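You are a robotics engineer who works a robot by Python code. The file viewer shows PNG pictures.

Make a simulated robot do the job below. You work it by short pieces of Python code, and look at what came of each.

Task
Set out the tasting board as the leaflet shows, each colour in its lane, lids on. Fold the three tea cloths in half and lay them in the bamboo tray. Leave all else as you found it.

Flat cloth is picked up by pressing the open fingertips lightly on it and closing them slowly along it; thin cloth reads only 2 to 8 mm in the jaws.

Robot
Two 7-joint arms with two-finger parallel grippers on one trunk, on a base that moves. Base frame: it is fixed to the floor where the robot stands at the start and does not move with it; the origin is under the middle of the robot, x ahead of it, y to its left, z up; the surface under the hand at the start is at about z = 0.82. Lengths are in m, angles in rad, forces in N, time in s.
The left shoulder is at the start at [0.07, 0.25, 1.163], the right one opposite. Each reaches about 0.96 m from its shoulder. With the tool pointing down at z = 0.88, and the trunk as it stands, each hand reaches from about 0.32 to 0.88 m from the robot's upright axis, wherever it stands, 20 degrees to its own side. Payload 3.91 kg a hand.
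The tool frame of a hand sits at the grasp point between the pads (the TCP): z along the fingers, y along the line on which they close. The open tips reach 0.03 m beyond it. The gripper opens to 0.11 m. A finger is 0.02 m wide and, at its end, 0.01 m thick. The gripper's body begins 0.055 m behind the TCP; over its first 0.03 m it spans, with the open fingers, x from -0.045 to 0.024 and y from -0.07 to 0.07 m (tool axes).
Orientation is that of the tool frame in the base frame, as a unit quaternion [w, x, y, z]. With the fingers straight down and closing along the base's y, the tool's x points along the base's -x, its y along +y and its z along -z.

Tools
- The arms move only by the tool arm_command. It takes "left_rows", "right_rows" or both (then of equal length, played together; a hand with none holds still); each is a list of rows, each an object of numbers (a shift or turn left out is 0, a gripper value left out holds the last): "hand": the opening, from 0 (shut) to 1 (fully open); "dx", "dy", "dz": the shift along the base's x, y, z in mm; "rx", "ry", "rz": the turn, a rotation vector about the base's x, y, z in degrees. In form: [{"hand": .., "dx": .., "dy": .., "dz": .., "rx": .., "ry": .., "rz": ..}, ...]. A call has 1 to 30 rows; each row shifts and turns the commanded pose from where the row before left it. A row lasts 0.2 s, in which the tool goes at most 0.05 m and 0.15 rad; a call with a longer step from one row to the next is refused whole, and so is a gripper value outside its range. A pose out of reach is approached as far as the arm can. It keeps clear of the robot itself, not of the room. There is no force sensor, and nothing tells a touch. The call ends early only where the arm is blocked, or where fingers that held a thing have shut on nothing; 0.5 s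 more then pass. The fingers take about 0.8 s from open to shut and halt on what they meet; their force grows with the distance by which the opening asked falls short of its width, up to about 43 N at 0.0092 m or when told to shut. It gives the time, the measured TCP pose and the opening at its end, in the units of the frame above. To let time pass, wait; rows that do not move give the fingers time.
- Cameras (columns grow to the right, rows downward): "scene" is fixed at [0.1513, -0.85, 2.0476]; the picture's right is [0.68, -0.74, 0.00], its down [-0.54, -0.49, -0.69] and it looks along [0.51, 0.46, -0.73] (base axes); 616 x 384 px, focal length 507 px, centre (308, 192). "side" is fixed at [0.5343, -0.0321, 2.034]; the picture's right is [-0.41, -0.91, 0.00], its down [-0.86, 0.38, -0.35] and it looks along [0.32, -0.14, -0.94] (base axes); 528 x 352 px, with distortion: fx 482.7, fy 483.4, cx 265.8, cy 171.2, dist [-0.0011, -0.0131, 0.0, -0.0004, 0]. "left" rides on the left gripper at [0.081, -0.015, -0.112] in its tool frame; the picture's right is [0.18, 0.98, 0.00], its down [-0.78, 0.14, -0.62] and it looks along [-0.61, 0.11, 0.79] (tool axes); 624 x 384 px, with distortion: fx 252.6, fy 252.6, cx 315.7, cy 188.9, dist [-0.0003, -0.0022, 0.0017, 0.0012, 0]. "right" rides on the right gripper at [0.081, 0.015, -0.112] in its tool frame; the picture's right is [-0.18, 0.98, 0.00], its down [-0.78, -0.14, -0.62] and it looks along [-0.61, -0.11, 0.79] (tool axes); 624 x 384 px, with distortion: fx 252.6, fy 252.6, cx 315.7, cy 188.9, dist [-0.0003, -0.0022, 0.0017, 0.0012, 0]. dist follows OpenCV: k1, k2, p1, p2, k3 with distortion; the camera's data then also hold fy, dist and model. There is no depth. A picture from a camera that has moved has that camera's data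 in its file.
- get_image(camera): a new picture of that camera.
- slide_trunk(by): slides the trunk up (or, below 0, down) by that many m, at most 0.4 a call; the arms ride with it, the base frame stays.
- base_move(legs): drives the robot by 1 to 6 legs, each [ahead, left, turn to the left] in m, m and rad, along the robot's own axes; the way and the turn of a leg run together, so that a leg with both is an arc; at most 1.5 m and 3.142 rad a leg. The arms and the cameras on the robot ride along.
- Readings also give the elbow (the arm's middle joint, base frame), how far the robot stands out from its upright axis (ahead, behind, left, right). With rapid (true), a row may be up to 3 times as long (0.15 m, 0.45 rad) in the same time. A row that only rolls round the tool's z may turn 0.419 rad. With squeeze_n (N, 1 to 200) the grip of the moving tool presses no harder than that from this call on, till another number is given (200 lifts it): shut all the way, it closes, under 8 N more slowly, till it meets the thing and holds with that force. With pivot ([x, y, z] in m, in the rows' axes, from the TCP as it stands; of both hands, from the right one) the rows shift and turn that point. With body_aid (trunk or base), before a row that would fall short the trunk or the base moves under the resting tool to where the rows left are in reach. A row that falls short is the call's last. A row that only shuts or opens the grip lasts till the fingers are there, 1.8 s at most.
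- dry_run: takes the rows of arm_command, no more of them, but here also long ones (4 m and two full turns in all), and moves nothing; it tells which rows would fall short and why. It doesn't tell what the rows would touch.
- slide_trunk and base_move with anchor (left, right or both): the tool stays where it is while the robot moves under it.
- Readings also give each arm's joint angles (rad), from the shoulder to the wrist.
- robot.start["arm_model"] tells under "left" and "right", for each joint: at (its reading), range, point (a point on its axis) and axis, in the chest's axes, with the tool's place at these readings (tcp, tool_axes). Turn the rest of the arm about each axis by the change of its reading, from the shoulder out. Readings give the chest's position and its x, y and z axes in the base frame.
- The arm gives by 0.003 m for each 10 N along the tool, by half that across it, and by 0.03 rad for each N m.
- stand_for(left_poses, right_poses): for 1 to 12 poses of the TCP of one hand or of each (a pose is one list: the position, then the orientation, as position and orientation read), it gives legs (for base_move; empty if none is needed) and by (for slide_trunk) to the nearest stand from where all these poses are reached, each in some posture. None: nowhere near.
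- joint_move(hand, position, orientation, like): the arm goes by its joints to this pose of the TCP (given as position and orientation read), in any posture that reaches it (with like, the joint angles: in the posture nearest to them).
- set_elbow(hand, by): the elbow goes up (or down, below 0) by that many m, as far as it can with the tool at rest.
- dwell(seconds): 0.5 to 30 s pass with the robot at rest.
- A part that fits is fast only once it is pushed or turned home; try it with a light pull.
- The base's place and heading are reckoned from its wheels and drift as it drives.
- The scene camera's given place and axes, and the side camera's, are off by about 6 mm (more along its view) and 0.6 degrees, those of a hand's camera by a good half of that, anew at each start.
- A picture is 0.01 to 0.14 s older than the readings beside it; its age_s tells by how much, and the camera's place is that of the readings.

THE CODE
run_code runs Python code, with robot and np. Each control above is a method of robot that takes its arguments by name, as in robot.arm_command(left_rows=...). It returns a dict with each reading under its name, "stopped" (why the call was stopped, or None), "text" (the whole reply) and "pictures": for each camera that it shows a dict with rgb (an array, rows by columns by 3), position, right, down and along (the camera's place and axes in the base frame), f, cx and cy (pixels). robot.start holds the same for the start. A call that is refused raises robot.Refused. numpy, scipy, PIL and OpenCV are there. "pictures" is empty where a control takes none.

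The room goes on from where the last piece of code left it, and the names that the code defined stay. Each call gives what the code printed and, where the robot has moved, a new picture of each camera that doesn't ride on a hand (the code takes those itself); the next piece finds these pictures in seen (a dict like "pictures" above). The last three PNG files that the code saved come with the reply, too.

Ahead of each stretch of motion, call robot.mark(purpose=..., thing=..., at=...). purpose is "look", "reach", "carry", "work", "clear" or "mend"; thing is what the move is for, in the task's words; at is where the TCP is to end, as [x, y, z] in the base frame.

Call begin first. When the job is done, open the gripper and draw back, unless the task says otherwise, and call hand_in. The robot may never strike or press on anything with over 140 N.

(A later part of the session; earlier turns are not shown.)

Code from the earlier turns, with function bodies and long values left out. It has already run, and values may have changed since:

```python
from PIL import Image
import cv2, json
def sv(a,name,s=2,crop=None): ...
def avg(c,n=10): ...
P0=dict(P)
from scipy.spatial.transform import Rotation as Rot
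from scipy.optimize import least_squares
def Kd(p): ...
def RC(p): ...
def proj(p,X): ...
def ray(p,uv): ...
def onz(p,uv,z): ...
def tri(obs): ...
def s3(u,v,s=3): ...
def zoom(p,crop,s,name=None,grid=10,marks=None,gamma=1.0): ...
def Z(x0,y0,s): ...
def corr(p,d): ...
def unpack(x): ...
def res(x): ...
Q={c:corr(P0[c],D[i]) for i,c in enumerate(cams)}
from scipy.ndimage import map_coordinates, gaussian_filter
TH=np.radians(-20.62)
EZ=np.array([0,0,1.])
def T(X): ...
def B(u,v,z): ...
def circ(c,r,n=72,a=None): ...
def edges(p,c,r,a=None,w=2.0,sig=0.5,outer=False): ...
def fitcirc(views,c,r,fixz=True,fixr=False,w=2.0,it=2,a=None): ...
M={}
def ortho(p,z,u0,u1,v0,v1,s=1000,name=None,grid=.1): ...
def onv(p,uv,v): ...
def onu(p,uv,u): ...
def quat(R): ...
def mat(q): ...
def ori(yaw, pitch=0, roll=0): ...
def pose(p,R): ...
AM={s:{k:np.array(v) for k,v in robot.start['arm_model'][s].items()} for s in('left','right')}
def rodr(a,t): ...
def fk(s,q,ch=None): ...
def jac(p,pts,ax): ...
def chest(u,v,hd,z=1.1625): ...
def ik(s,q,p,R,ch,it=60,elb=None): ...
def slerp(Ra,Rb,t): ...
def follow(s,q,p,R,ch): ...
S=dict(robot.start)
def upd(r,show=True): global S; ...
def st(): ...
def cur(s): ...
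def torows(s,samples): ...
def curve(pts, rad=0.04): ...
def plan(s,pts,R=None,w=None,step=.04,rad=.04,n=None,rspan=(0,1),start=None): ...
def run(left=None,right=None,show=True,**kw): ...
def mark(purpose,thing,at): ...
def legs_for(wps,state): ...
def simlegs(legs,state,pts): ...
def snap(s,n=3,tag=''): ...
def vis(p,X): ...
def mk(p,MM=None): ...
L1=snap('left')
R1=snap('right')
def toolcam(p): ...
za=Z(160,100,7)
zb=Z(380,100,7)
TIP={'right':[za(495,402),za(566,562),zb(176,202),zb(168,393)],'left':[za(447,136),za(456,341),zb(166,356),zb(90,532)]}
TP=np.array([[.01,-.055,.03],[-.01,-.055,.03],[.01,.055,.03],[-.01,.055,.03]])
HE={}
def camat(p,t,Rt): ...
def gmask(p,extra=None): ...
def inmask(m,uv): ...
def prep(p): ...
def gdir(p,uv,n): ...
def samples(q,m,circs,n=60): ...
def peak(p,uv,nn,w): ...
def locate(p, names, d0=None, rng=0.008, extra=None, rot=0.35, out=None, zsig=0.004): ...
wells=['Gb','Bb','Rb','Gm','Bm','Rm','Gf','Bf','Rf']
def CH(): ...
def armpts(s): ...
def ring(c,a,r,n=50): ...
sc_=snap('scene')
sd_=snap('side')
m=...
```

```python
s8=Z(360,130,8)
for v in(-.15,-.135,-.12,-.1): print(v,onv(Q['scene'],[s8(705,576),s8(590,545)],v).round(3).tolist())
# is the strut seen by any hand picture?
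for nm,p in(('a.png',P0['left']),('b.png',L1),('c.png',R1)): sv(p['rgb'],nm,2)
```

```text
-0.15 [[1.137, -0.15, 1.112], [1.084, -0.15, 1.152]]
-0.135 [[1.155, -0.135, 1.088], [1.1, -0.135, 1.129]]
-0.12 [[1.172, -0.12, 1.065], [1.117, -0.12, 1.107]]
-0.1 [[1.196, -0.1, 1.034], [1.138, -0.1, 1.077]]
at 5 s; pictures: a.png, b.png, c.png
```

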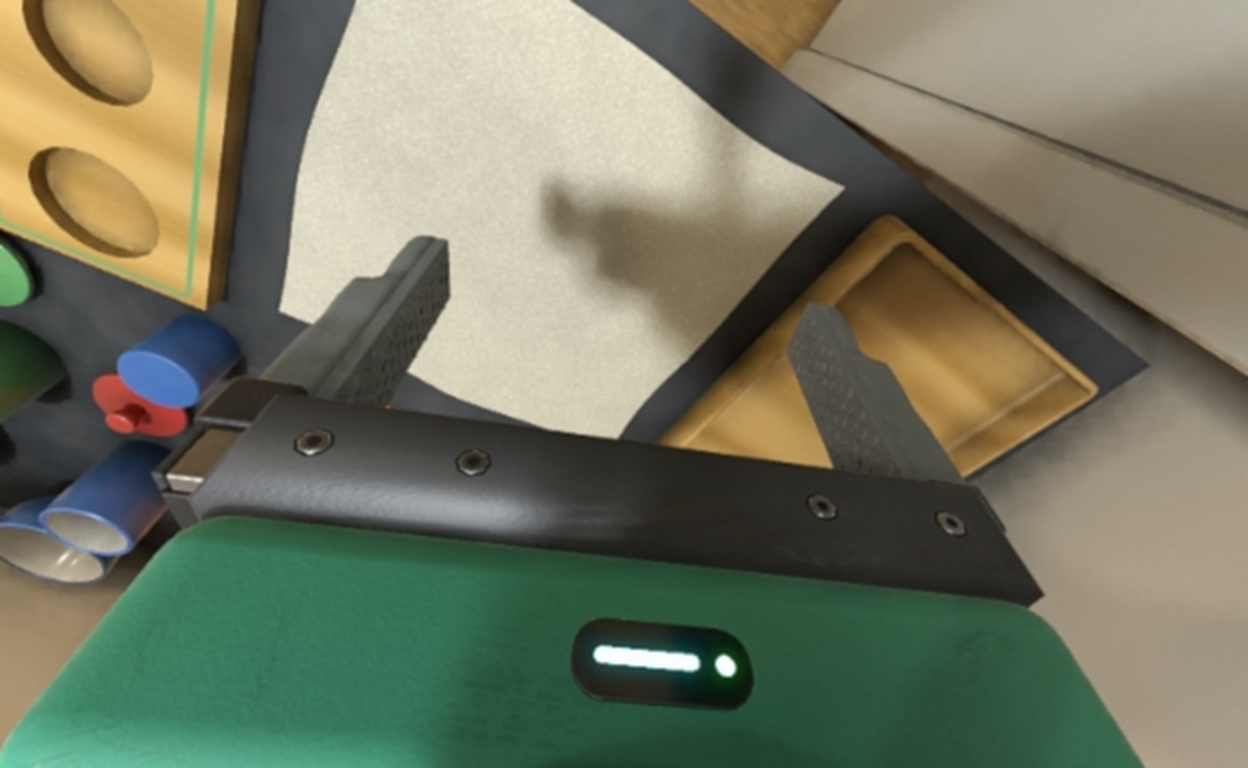

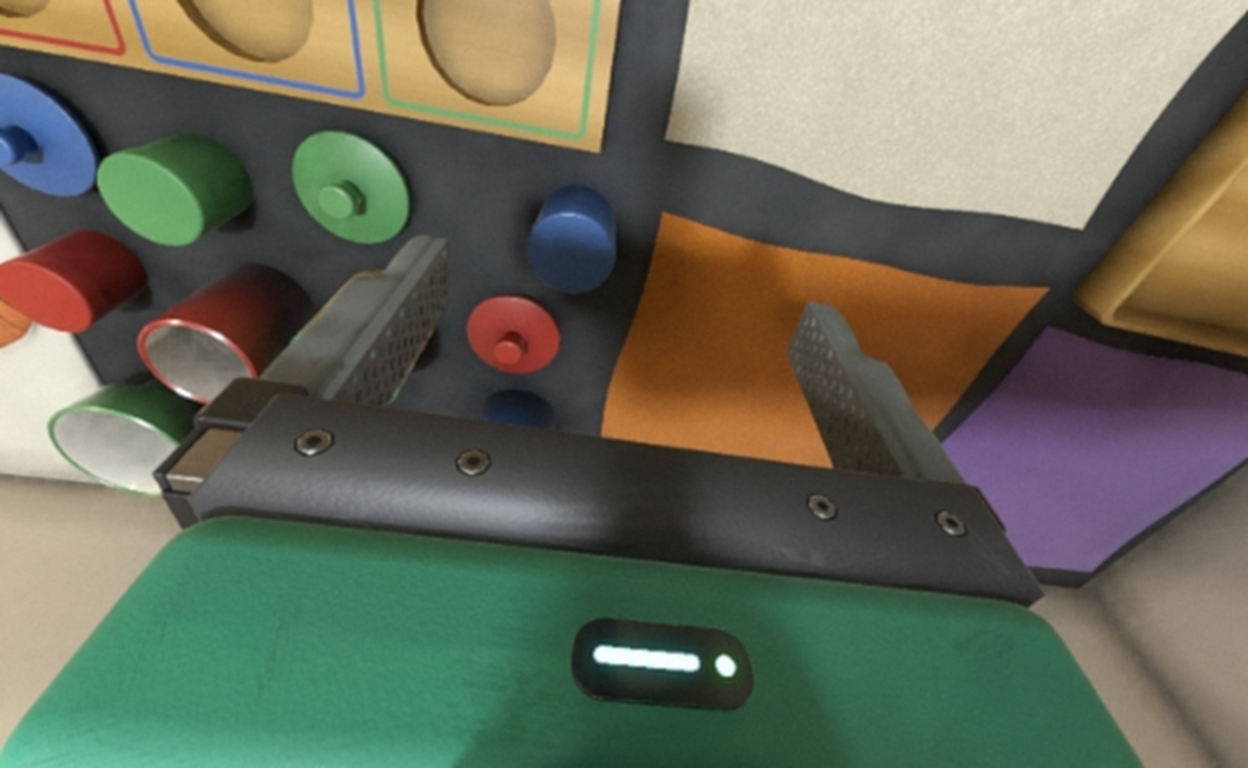

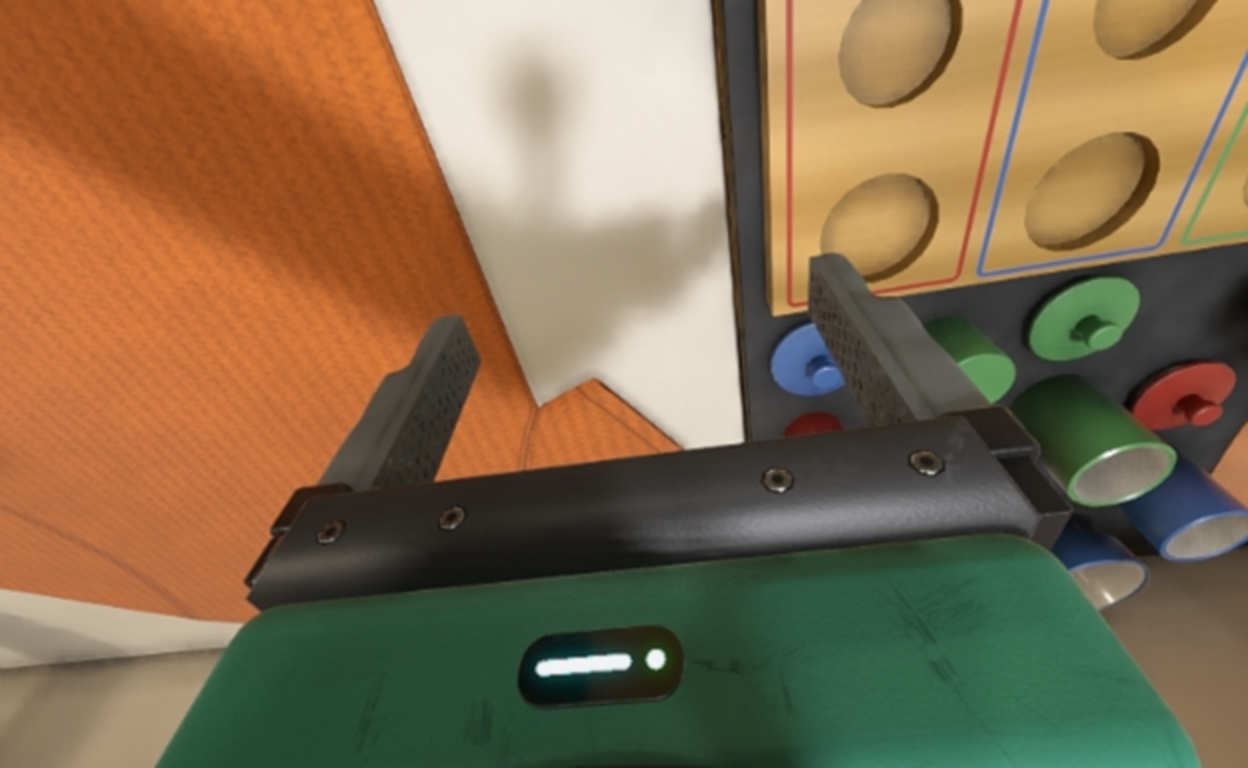

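```python
def boxd(X,lo,hi): return np.linalg.norm(np.maximum(np.maximum(np.array(lo)-X,X-np.array(hi)),0),axis=-1)
def segd(X,a,b):
    a=np.array(a);b=np.array(b);t=np.clip((X-a)@(b-a)/((b-a)@(b-a)),0,1); return np.linalg.norm(X-a-t[:,None]*(b-a),axis=1)
def spheres(s,q,ch):
    p,R,pts,ax=fk(s,q,ch); o=[]
    for t in np.linspace(0,1,8): o.append(np.r_[pts[1]+t*(pts[3]-pts[1]),.065 if t in(0,1) else .05])
    for t in np.linspace(.15,1,7): o.append(np.r_[pts[3]+t*(pts[5]-pts[3]),.046 if t<.5 else .043])
    for y in(-.02,.02): o.append(np.r_[pts[5]+y*ax[5],.042])
    for loc,r in[((0,0,-.13),.04),((-.01,.045,-.08),.036),((-.01,-.045,-.08),.036),((.088,.015 if s=='right' else -.015,-.12),.025)]: o.append(np.r_[p+R@loc,r])
    return np.array(o)
def clear(sp):
    X=T(sp[:,:3]); r=sp[:,3]
    d={'shelf':boxd(X,[.925,-.187,1.21],[1.15,.272,1.6]),'strut':np.minimum(segd(X,[1.143,-.146,1.103],[1.0,-.146,1.21]),segd(X,[1.143,.231,1.103],[1.0,.231,1.21]))-.006,
       'back':1.147-X[:,0],'wall':.632-X[:,1],'door':np.minimum(boxd(X,[-.5,.522,0],[.44,.7,2.1]),boxd(X,[.435,.505,0],[.497,.7,2.1])),'handle':boxd(X,[.22,.45,1.02],[.38,.53,1.12]),'table':boxd(X,[.51,-1,0],[1.2,.7,.86])}
    return {k:float((v-r).min()) for k,v in d.items()}
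def check(s,samples,q=None,ch=None,verbose=True):
    ch=CH() if ch is None else ch
    if q is None:
        q=np.array(S[s+'_joint angles']); off=cur(s)[0]-fk(s,q,ch)[0]
    else: off=np.zeros(3)
    worst={}; err=0; lim=9; lo,hi=AM[s]['range'].T
    for p,R,h in samples:
        q,e,er,pts=ik(s,q,p-off,R,ch,it=25); err=max(err,e,er*.2); lim=min(lim,(q-lo).min(),(hi-q).min())
        for k,v in clear(spheres(s,q,ch)).items(): worst[k]=min(worst.get(k,9),v)
    if verbose: print('check',s,'n',len(samples),'err',round(err,4),'jlim',round(lim,2),{k:round(v,3) for k,v in worst.items() if v<.06},'elb',T(pts[3]).round(2))
    return q,min(worst.values()),err
DR=B(-.001,-.002,.002)  # map = told + DR for the right hand
pl=plan('left',[B(.78,.22,1.0)],ori(0))
pr=plan('right',[B(.84,-.21,.955),B(.925,-.141,.937)-DR],ori(-40),w=.08,rad=.08)
a=check('left',pl); b=check('right',pr)
if a[1]>.01 and b[1]>.01:
    mark('reach','red cup',pr[-1][0]); run(left=pl,right=pr)
    V1=snap('right',tag='hover cupR')
    qv=locate(V1,['Rb','Bb','Gb','lidG','lidB','lidR','tinG','tinR','tinB'],d0=DR,rng=.005,out='a.png')
```

```text
check left n 5 err 0.0 jlim 0.21 {'wall': 0.059, 'door': 0.024} elb [0.63 0.51 1.37]
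check right n 9 err 0.0 jlim 0.19 {'shelf': 0.036, 'strut': 0.055} elb [ 0.67 -0.4   1.05]
left T [0.7816 0.2207 1.    ] w 0.1099 q [ 2.13  0.66 -2.17  2.05 -1.27  1.18 -1.93] elb [0.636 0.536 1.326]
right T [ 0.925  -0.1381  0.9362] w 0.0799 q [ 1.25  0.59 -1.18  1.55 -1.85  1.77 -1.58] elb [ 0.671 -0.403  1.062]
t 7.7 base [0.2792, -0.0414, -0.373] chest z 1.162
locate: told->map shift uvz mm [ 0.5 -1.5 -0.2] rot [-0.39  0.7   0.38] n 173 med 0.2
at 8 s; pictures: scene, side, a.png
```

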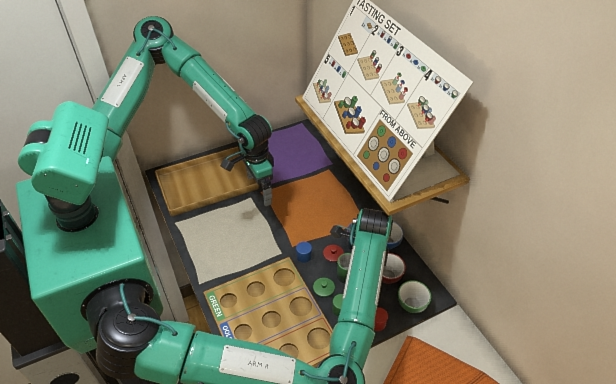

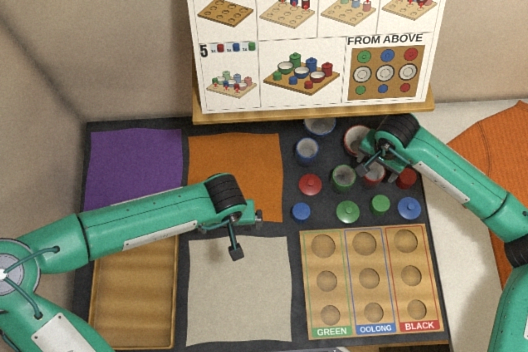

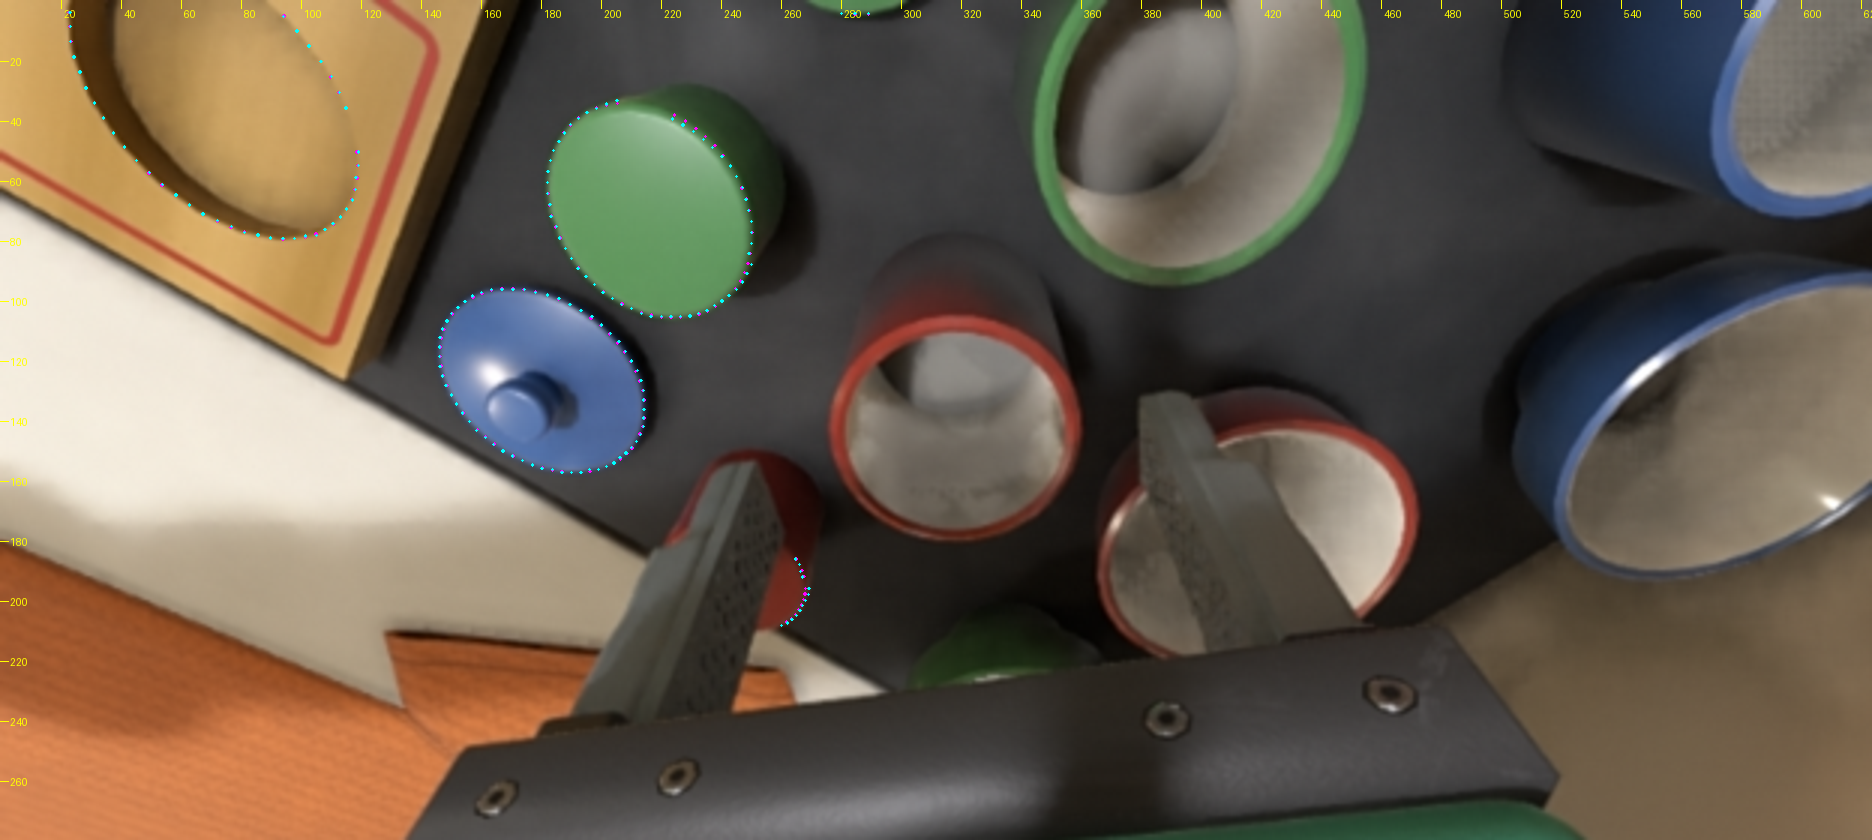

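```python
def fitobj(p,q,c0,circs,free='xy',rng=.003,extra=None,w0=2.0,freer=False,mask=None,verbose=True):
    # circs: (dz, r[, angles]) about an upright axis through c0
    prep(p); m=gmask(p,extra) if mask is None else mask; c=np.array(c0,float); rs=np.array([k[1] for k in circs],float)
    mkc=lambda c,rs:[(c+[0,0,k[0]],r)+tuple(k[2:]) for k,r in zip(circs,rs)]
    if rng:
        X,uv,nn,I=samples(q,m,mkc(c,rs),90); best=-1
        for dx in np.arange(-rng,rng+1e-6,.0005):
            for dy in np.arange(-rng,rng+1e-6,.0005):
                sc=np.minimum(gdir(p,proj(q,X+[dx,dy,0]),nn),.15).sum()
                if sc>best: best,bd=sc,(dx,dy,0)
        c=c+bd
    for w in(w0,1.4,1.2):
        X,uv,nn,I=samples(q,m,mkc(c,rs),90); e,ok=peak(p,uv,nn,w); X,e,nn,I=X[ok],e[ok],nn[ok],I[ok]
        rad=X-c; rad[:,2]=0; rad/=np.linalg.norm(rad,axis=1)[:,None]
        sel=np.array(['x' in free,'y' in free,'z' in free],float)
        f=lambda x:np.r_[((proj(q,X+x[:3]*sel+(rad*x[3:][I][:,None] if freer else 0))-e)*nn).sum(1)/.4,x*10]
        so=least_squares(f,np.zeros(3+len(rs)),x_scale=.001,loss='soft_l1'); c=c+so.x[:3]*sel
        if freer: rs=rs+so.x[3:]
    r=so.fun[:len(X)]*.4
    if verbose: print('fit',T(c).round(4),'D',(rs*2000).round(1),'n',len(r),'med',np.median(np.abs(r)).round(2))
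    p['marks']=p.get('marks',[])+[proj(q,samples(q,m,mkc(c,rs),90)[0]),(e,(0,255,255))]
    return c,rs
V1['marks']=[]
c,rs=fitobj(V1,qv,M['cupR'][0],[(0,.029),(0,.0255)],freer=True)
fitobj(V1,qv,M['cupG'][0],[(0,.029),(0,.0255)],freer=True)
fitobj(V1,qv,M['cupG'][0],[(0,.029),(0,.0255)],free='xyz')
fitobj(V1,qv,M['bowlR'][0],[(0,.044),(0,.0405)],freer=True)
fitobj(V1,qv,M['bowlB'][0],[(0,.044),(0,.0405)],freer=True)
fitobj(V1,qv,np.r_[M['lidB'][0][:2],.851],[(0,.008)],free='z',freer=True,rng=0,w0=3)
fitobj(V1,qv,np.r_[M['Rb'][0][:2],.832],[(0,.0304,TH+np.radians(np.linspace(160,300,30)))],free='z',rng=0,w0=4)
zoom(V1,(0,0,624,280),3,'a.png',grid=20,marks=V1['marks'])
zoom(V1,(130,70,380,200),7,'b.png',grid=20,gamma=.6,marks=[proj(qv,circ(np.r_[c[:2],.822],.029))])
```

```text
fit [ 0.9258 -0.1396  0.8919] D [57.8 50.5] n 173 med 0.17
fit [ 0.9172 -0.0637  0.892 ] D [57.3 50.2] n 126 med 0.2
fit [ 0.9178 -0.0635  0.8898] D [58. 51.] n 125 med 0.18
fit [ 1.0184 -0.1199  0.8767] D [86.3 79.4] n 79 med 0.22
fit [ 1.0819 -0.0191  0.8767] D [86.  77.8] n 110 med 0.21
fit [ 0.8388 -0.2325  0.8503] D [16.4] n 83 med 0.4
fit [ 0.7516 -0.2065  0.8314] D [60.8] n 22 med 0.22
at 8 s; pictures: a.png, b.png
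```

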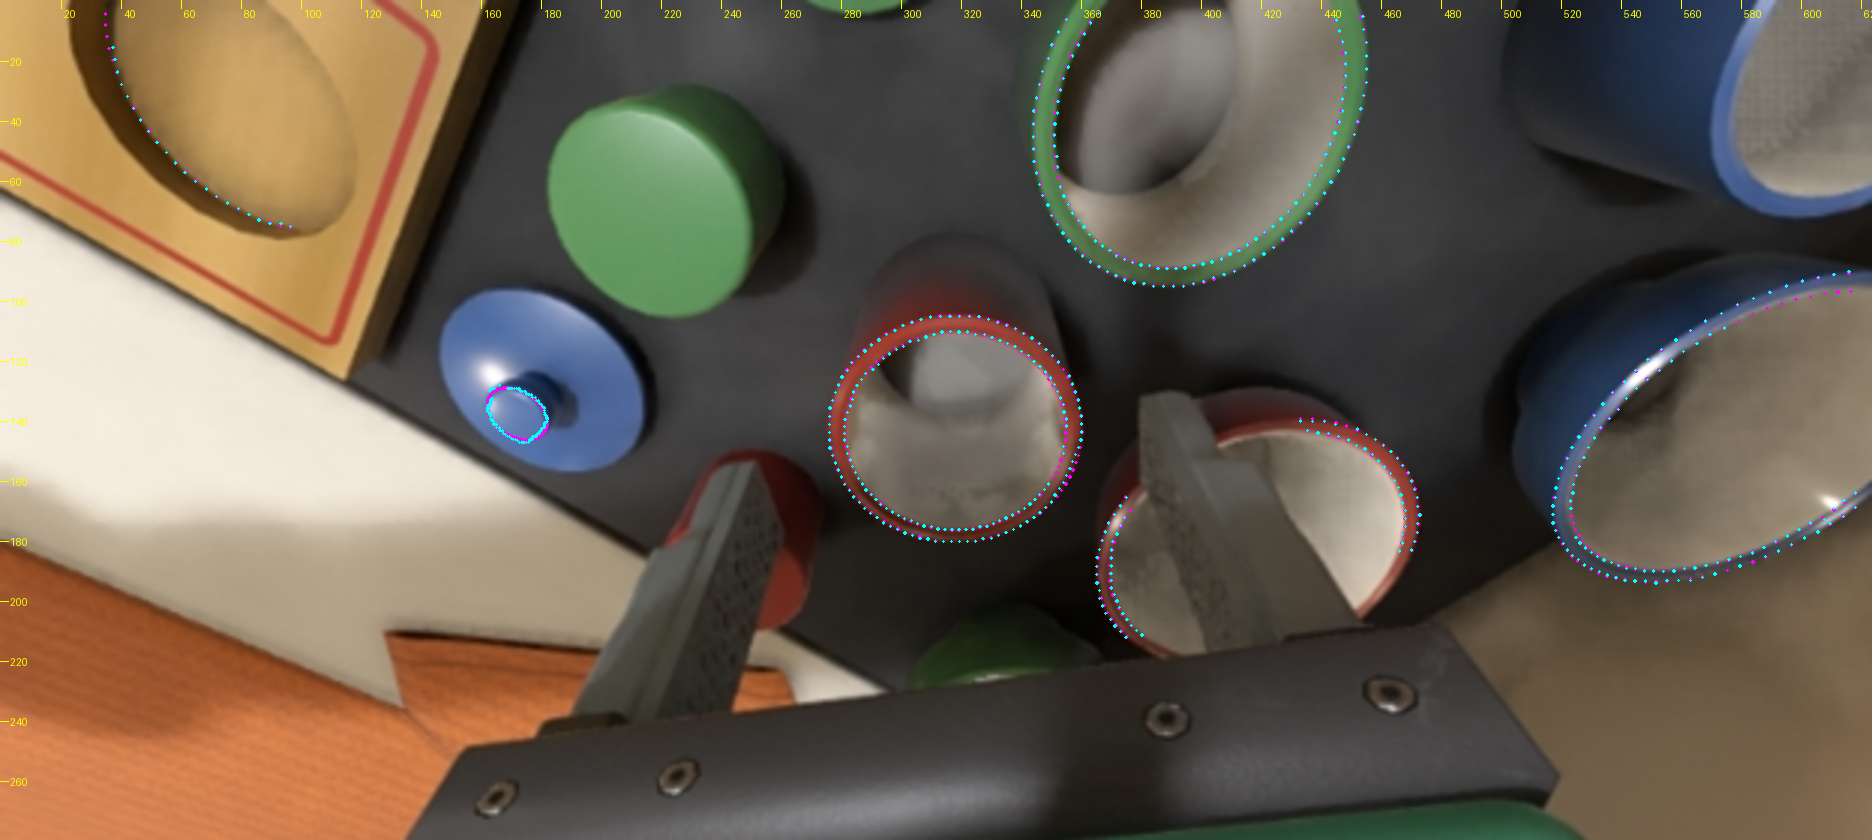

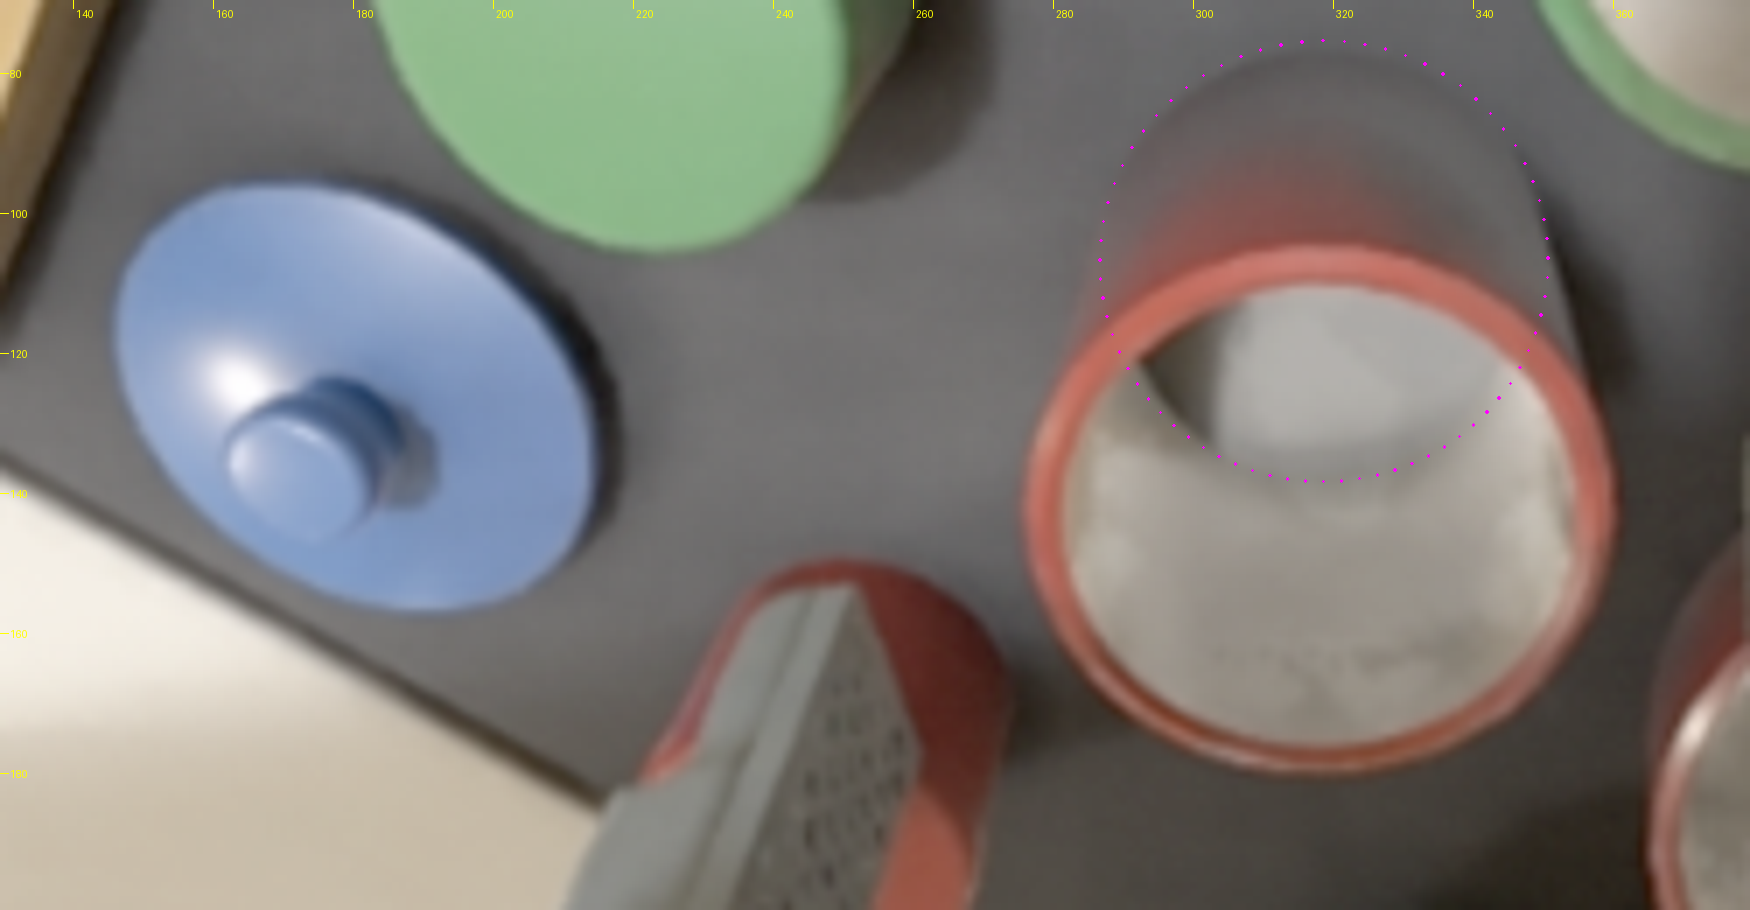

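```python
CUP=[(0,.029),(0,.0254)]
def grip(s,w=0.0): 
    return [('grip',w)]
def run2(s,samples,close=None,show=True,**kw):
    rows=torows(s,samples)
    if close is not None: rows.append({'hand':float(close/.11)})
    return upd(robot.arm_command(**{s+'_rows':rows},**kw),show)
DR=V1['d'][:3].copy()
g=np.r_[c[:2],.887]-DR
mark('reach','red cup',g)
run2('right',plan('right',[g],ori(-40),w=.072,step=.02),close=0,squeeze_n=20)
V2=snap('right',tag='grip cupR'); V2['marks']=[]
qv=locate(V2,['Rb','lidG','lidB','tinG','tinR',(M['cupG'][0]+B(.0005,0,0),.029)],d0=V1['d'],rng=.002)
ch_,rs=fitobj(V2,qv,c,CUP,free='xyz')
def truepose(p): t,Rt=p['tcp']; return t+p['d'][:3],Rot.from_rotvec(p['d'][3:]).as_matrix()@Rt
t,Rt=truepose(V2); print('in hand',(ch_-t)@Rt*1000)
zoom(V2,(0,0,624,280),3,'a.png',grid=20,marks=V2['marks'])
```

```text
left T [0.7816 0.2208 0.9998] w 0.1099 q [ 2.13  0.66 -2.17  2.05 -1.27  1.18 -1.93] elb [0.636 0.536 1.326]
right T [ 0.9257 -0.138   0.8866] w 0.0578 q [ 1.19  0.59 -1.21  1.52 -1.9   1.69 -1.59] elb [ 0.664 -0.402  1.042]
t 9.9 base [0.2792, -0.0414, -0.373] chest z 1.162
locate: told->map shift uvz mm [-0.4 -1.6  0.9] rot [-0.17  0.46  0.29] n 188 med 0.28
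fit [ 0.9259 -0.1406  0.8915] D [58.  50.8] n 84 med 0.26
in hand [-1.0943 -0.3763 -3.9507]
at 10 s; pictures: scene, side, a.png
```

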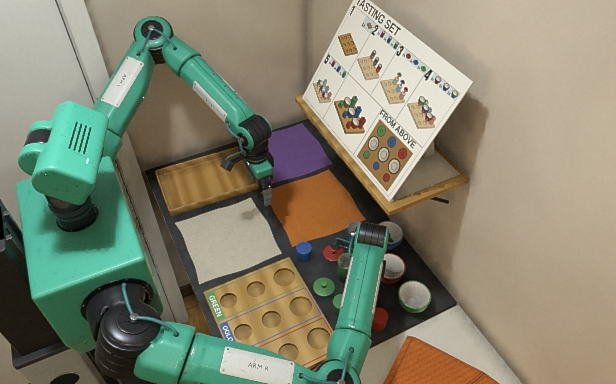

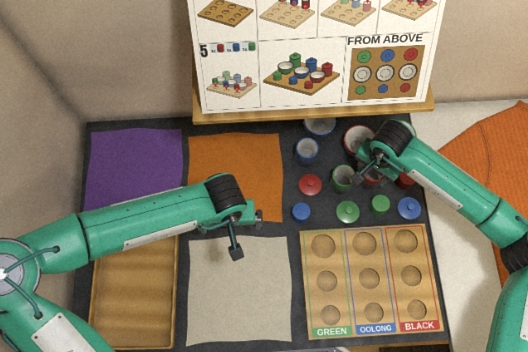

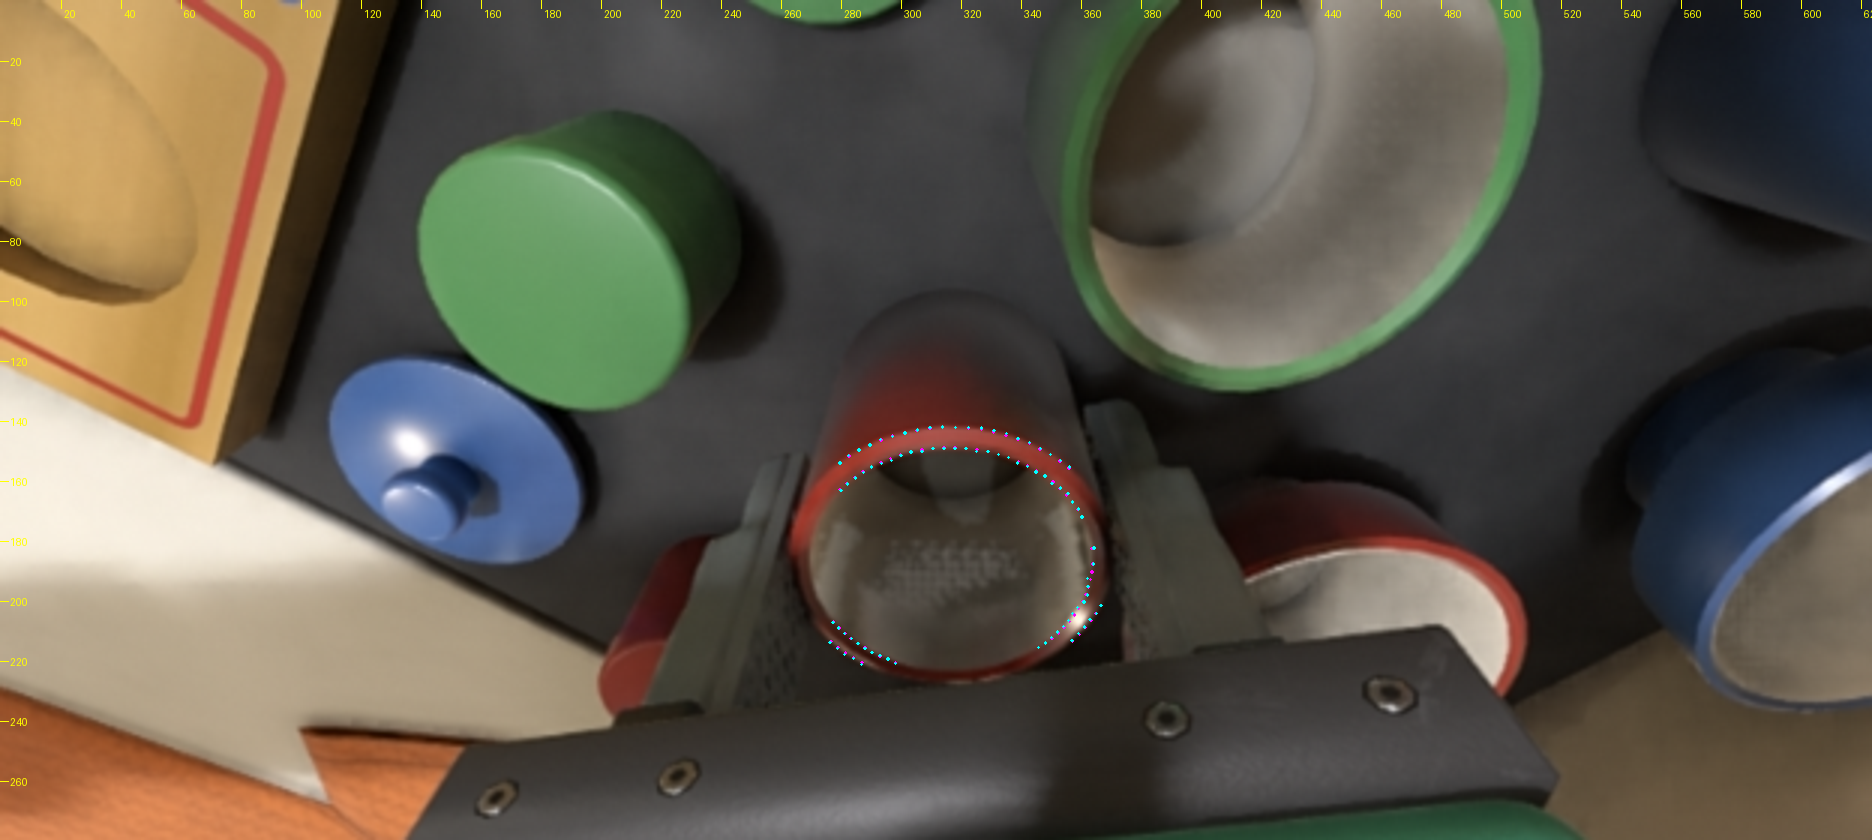

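```python
def go(s,pts,R=None,w=None,step=.04,rad=.04,purpose=None,thing=None,close=None,minclear=.008,show=True,rspan=(0,1),**kw):
    sm=plan(s,pts,R,w,step,rad,rspan=rspan); q,cl,err=check(s,sm)
    assert cl>minclear and err<.002,'not clear'
    if purpose: mark(purpose,thing,sm[-1][0])
    return run2(s,sm,close=close,show=show,**kw)
def inhand(p,c):
    t,Rt=truepose(p); return (c-t)@Rt,Rt.T@EZ   # place and upright axis in the tool frame
HELD=inhand(V2,ch_)
p0=cur('right')[0]; wl=M['Rb'][0]
hov=np.r_[wl[:2],.924]-DR
go('right',[p0+[0,0,.062],np.r_[hov[:2],p0[2]+.062],hov],ori(-40),step=.035,rad=.022,purpose='carry',thing='red cup')
def cyl(c,r,ax,h): 
    return np.vstack([ring(c,ax,r,24),ring(c-ax*h,ax,r,24)])
V3=snap('right',tag='over Rb'); V3['marks']=[]
ex=[cyl(HELD[0],.0295,HELD[1],.07)]
qv=locate(V3,wells+['lidB'],d0=V2['d'],rng=.003,extra=ex,out='a.png')
t,Rt=truepose(V3); c3,_=fitobj(V3,qv,t+Rt@HELD[0],CUP,free='xyz',rng=.001); print('in hand',inhand(V3,c3)[0]*1000,'axis',T(Rt@HELD[1]))
bot=c3-.07*(Rt@HELD[1]); print('bottom - well mm',T(bot-wl)*1000)
zoom(V3,(220,40,420,240),6,'b.png',marks=V3['marks']+[(proj(qv,circ(bot,.028)),(255,255,0)),proj(qv,circ(*M['Rb']))],gamma=.7)
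```

```text
check right n 9 err 0.0 jlim 0.21 {'shelf': 0.027, 'strut': 0.055} elb [ 0.56 -0.52  1.06]
left T [0.782  0.2202 0.9996] w 0.1099 q [ 2.13  0.66 -2.17  2.05 -1.27  1.18 -1.93] elb [0.636 0.536 1.326]
right T [ 0.751  -0.2052  0.9243] w 0.0578 q [ 1.15  0.99 -1.2   2.14 -1.76  1.7  -1.36] elb [ 0.558 -0.52   1.072]
t 12.1 base [0.2792, -0.0414, -0.373] chest z 1.1621
locate: told->map shift uvz mm [-0.8 -1.5  2.5] rot [-0.23  0.64  0.2 ] n 108 med 0.17
fit [ 0.751  -0.2075  0.9307] D [58.  50.8] n 77 med 0.18
in hand [-1.1648 -0.2198 -3.9597] axis [0.0039 0.0051 1.    ]
bottom - well mm [-0.9056 -1.3318 19.8585]
at 12 s; pictures: scene, side, a.png, b.png
```

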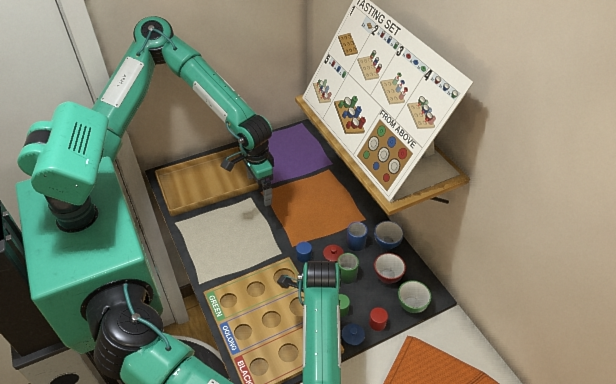

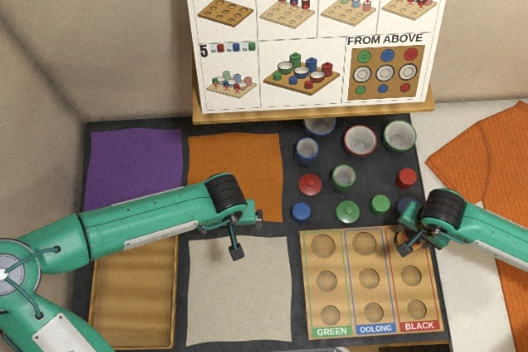

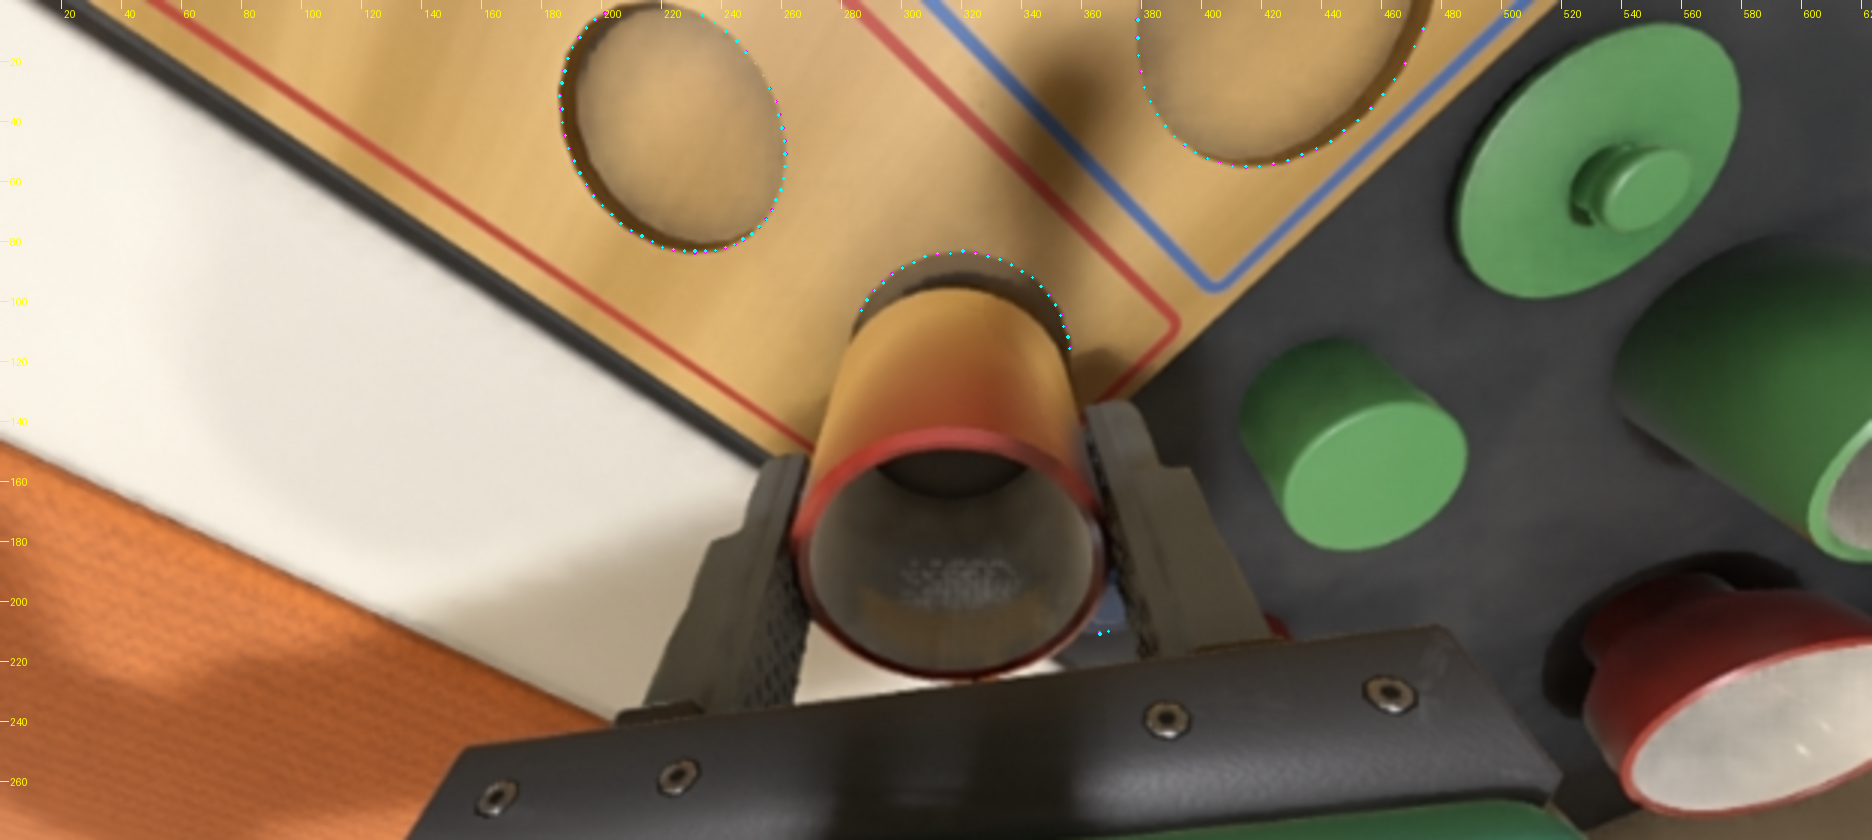

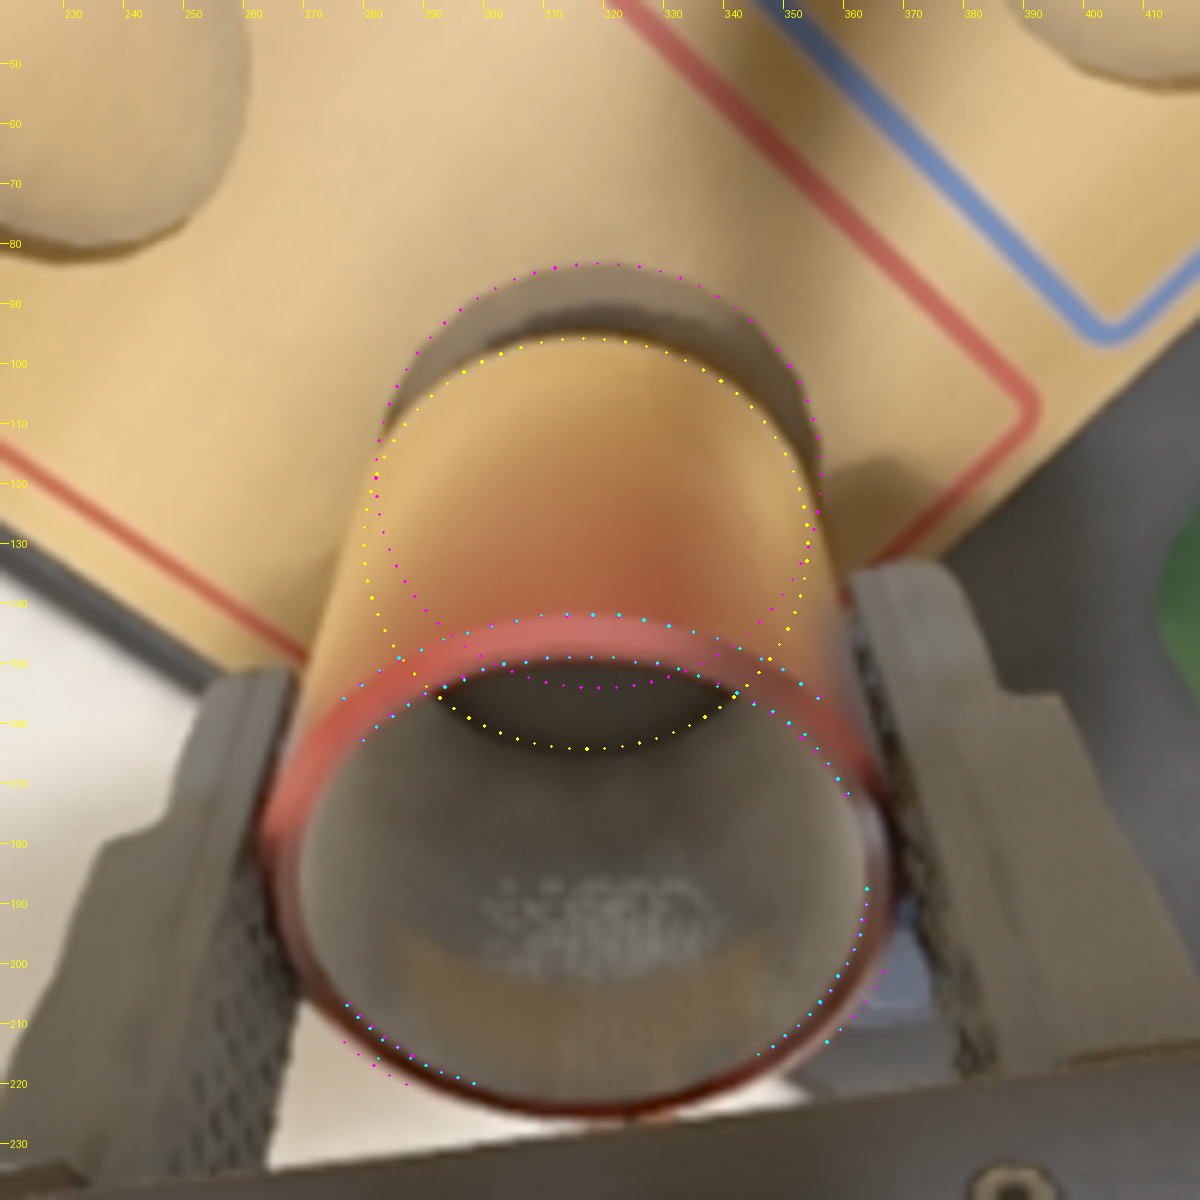

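```python
FLOOR=.8312
def lower(s,delta,thing,press=0.0):
    p0,R=cur(s); tgt=p0+delta-[0,0,press]; h=-delta[2]
    sm=[(np.r_[tgt[:2],p0[2]-min(.008,h*.3)],R,None)]
    z=sm[0][0][2]; n=max(2,int(np.ceil((z-tgt[2])/.007)))
    sm+=[(np.r_[tgt[:2],zz],R,None) for zz in np.linspace(z,tgt[2],n+1)[1:]]
    mark('carry',thing,tgt); r=run2(s,sm,show=False); print('short of aim mm',(T(cur(s)[0]-tgt)*1000).round(1),'w',S[s+'_width'],r['stopped'])
lower('right',np.r_[wl[:2],FLOOR]-bot,'red cup')
V4=snap('right',tag='in Rb'); V4['marks']=[]
qv=locate(V4,wells,d0=V3['d'],rng=.002,extra=ex,out='a.png')
t,Rt=truepose(V4); c4,_=fitobj(V4,qv,t+Rt@HELD[0],CUP,free='xyz',rng=.001); print('in hand',inhand(V4,c4)[0]*1000); print('rim - well',T(c4-wl)*1000)
```

```text
short of aim mm [0.4 0.4 0.2] w 0.0578 None
locate: told->map shift uvz mm [-1.4 -1.7  2.4] rot [-0.28  0.51  0.15] n 87 med 0.17
fit [ 0.7516 -0.2059  0.9015] D [58.  50.8] n 82 med 0.22
in hand [-1.0806 -0.1962 -4.0852]
rim - well [-0.0601  0.5943 60.5884]
at 14 s; pictures: scene, side, a.png
```

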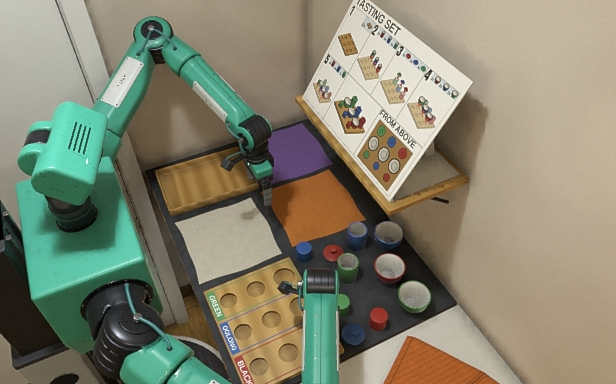

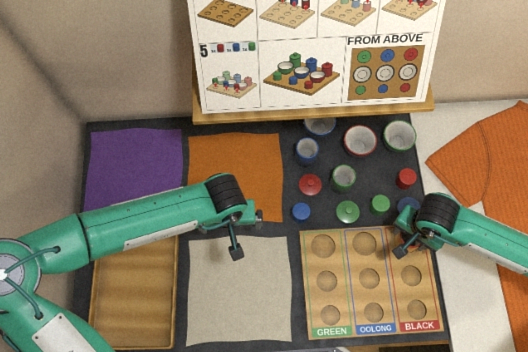

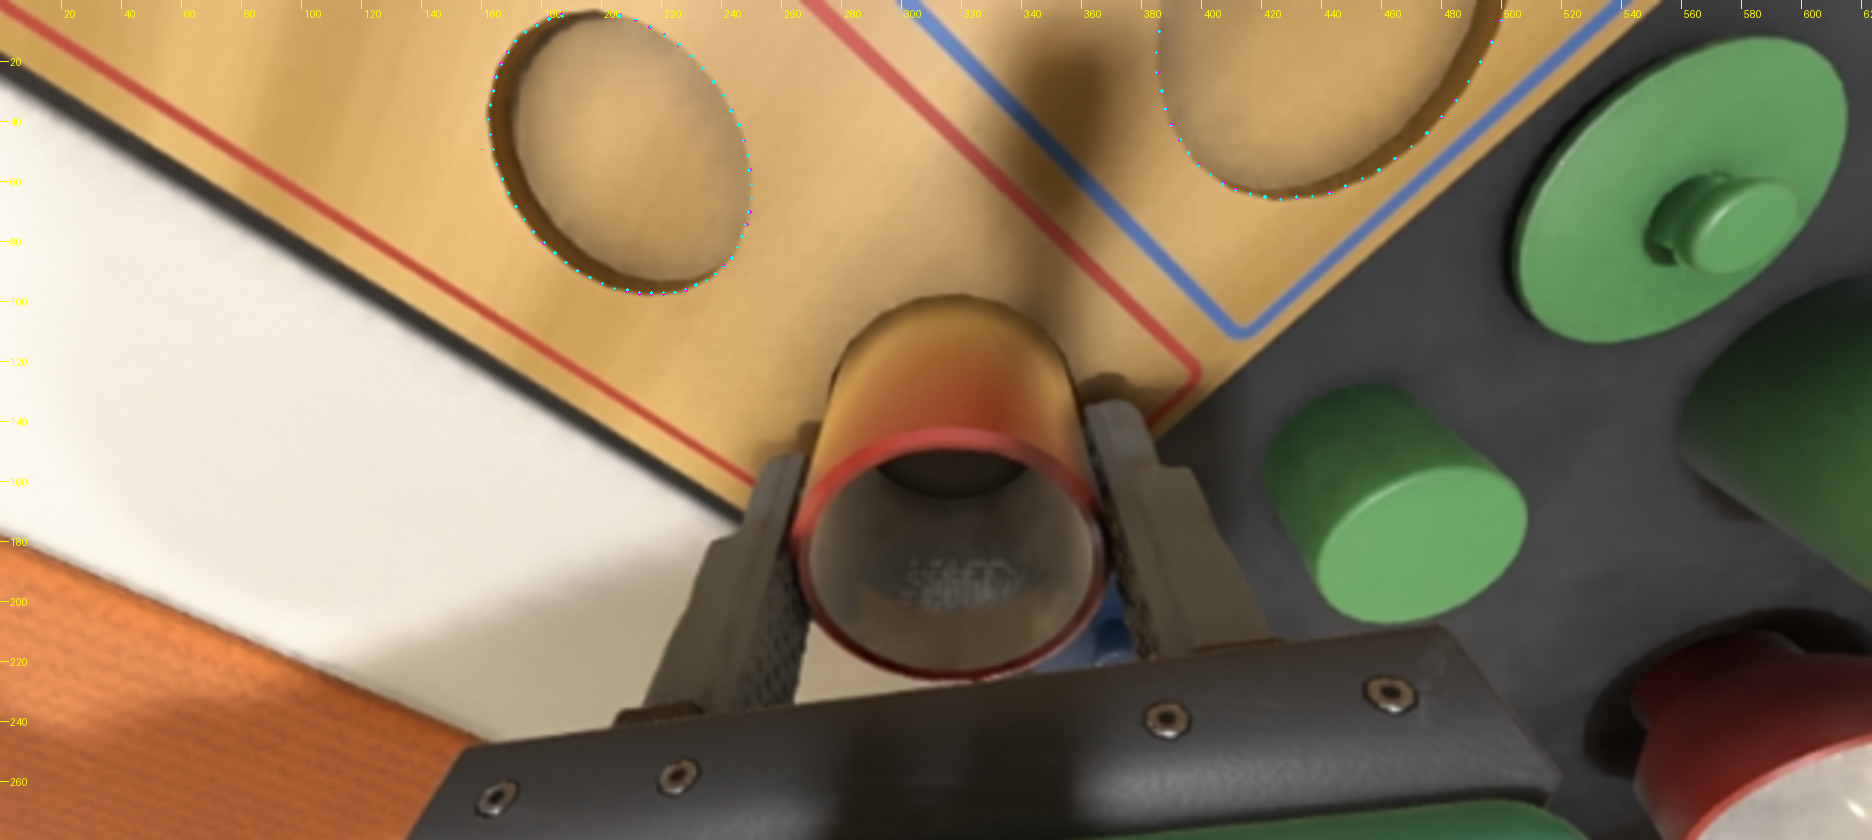

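```python
def release(s,w,thing,rise=.06):
    mark('clear',thing,cur(s)[0]); return upd(robot.arm_command(**{s+'_rows':[{'hand':w/.11}]}),False)
release('right',.076,'red cup')
V5=snap('right'); qv=locate(V5,wells,d0=V4['d'],rng=.001,extra=ex); c5,_=fitobj(V5,qv,c4,CUP,free='xyz',rng=.001)
PL={'cupR':c5}
p0=cur('right')[0]; DR=V1['d'][:3].copy(); hov=B(.9173,-.0636,.937)-DR
go('right',[np.r_[p0[:2],.953],np.r_[hov[:2],.95],hov],ori(-40),step=.04,rad=.015,purpose='reach',thing='green cup')
V1g=snap('right'); qv=locate(V1g,['Rb','Bb','Gb','lidG','lidB','lidR','tinG','tinR','tinB'][1:],d0=V1['d'],rng=.002)
c,rs=fitobj(V1g,qv,M['cupG'][0],CUP,free='xyz')
zoom(V1g,(0,0,624,280),3,'a.png',grid=20,marks=V1g['marks'])
```

```text
locate: told->map shift uvz mm [-1.3 -1.8  2.3] rot [-0.31  0.53  0.18] n 87 med 0.16
fit [ 0.7513 -0.2065  0.9   ] D [58.  50.8] n 125 med 0.19
check right n 9 err 0.0 jlim 0.23 {'shelf': 0.026} elb [ 0.7  -0.36  1.07]
left T [0.7813 0.2208 1.    ] w 0.1099 q [ 2.13  0.66 -2.17  2.05 -1.27  1.18 -1.93] elb [0.636 0.536 1.327]
right T [ 0.9173 -0.0616  0.9378] w 0.0756 q [ 1.3   0.46 -1.25  1.53 -1.83  1.75 -1.45] elb [ 0.698 -0.357  1.07 ]
t 16.5 base [0.2792, -0.0414, -0.373] chest z 1.1621
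locate: told->map shift uvz mm [-0.  -1.9  0.4] rot [-0.04  0.55  0.26] n 247 med 0.19
fit [ 0.9174 -0.0632  0.8917] D [58.  50.8] n 174 med 0.21
at 17 s; pictures: scene, side, a.png
```

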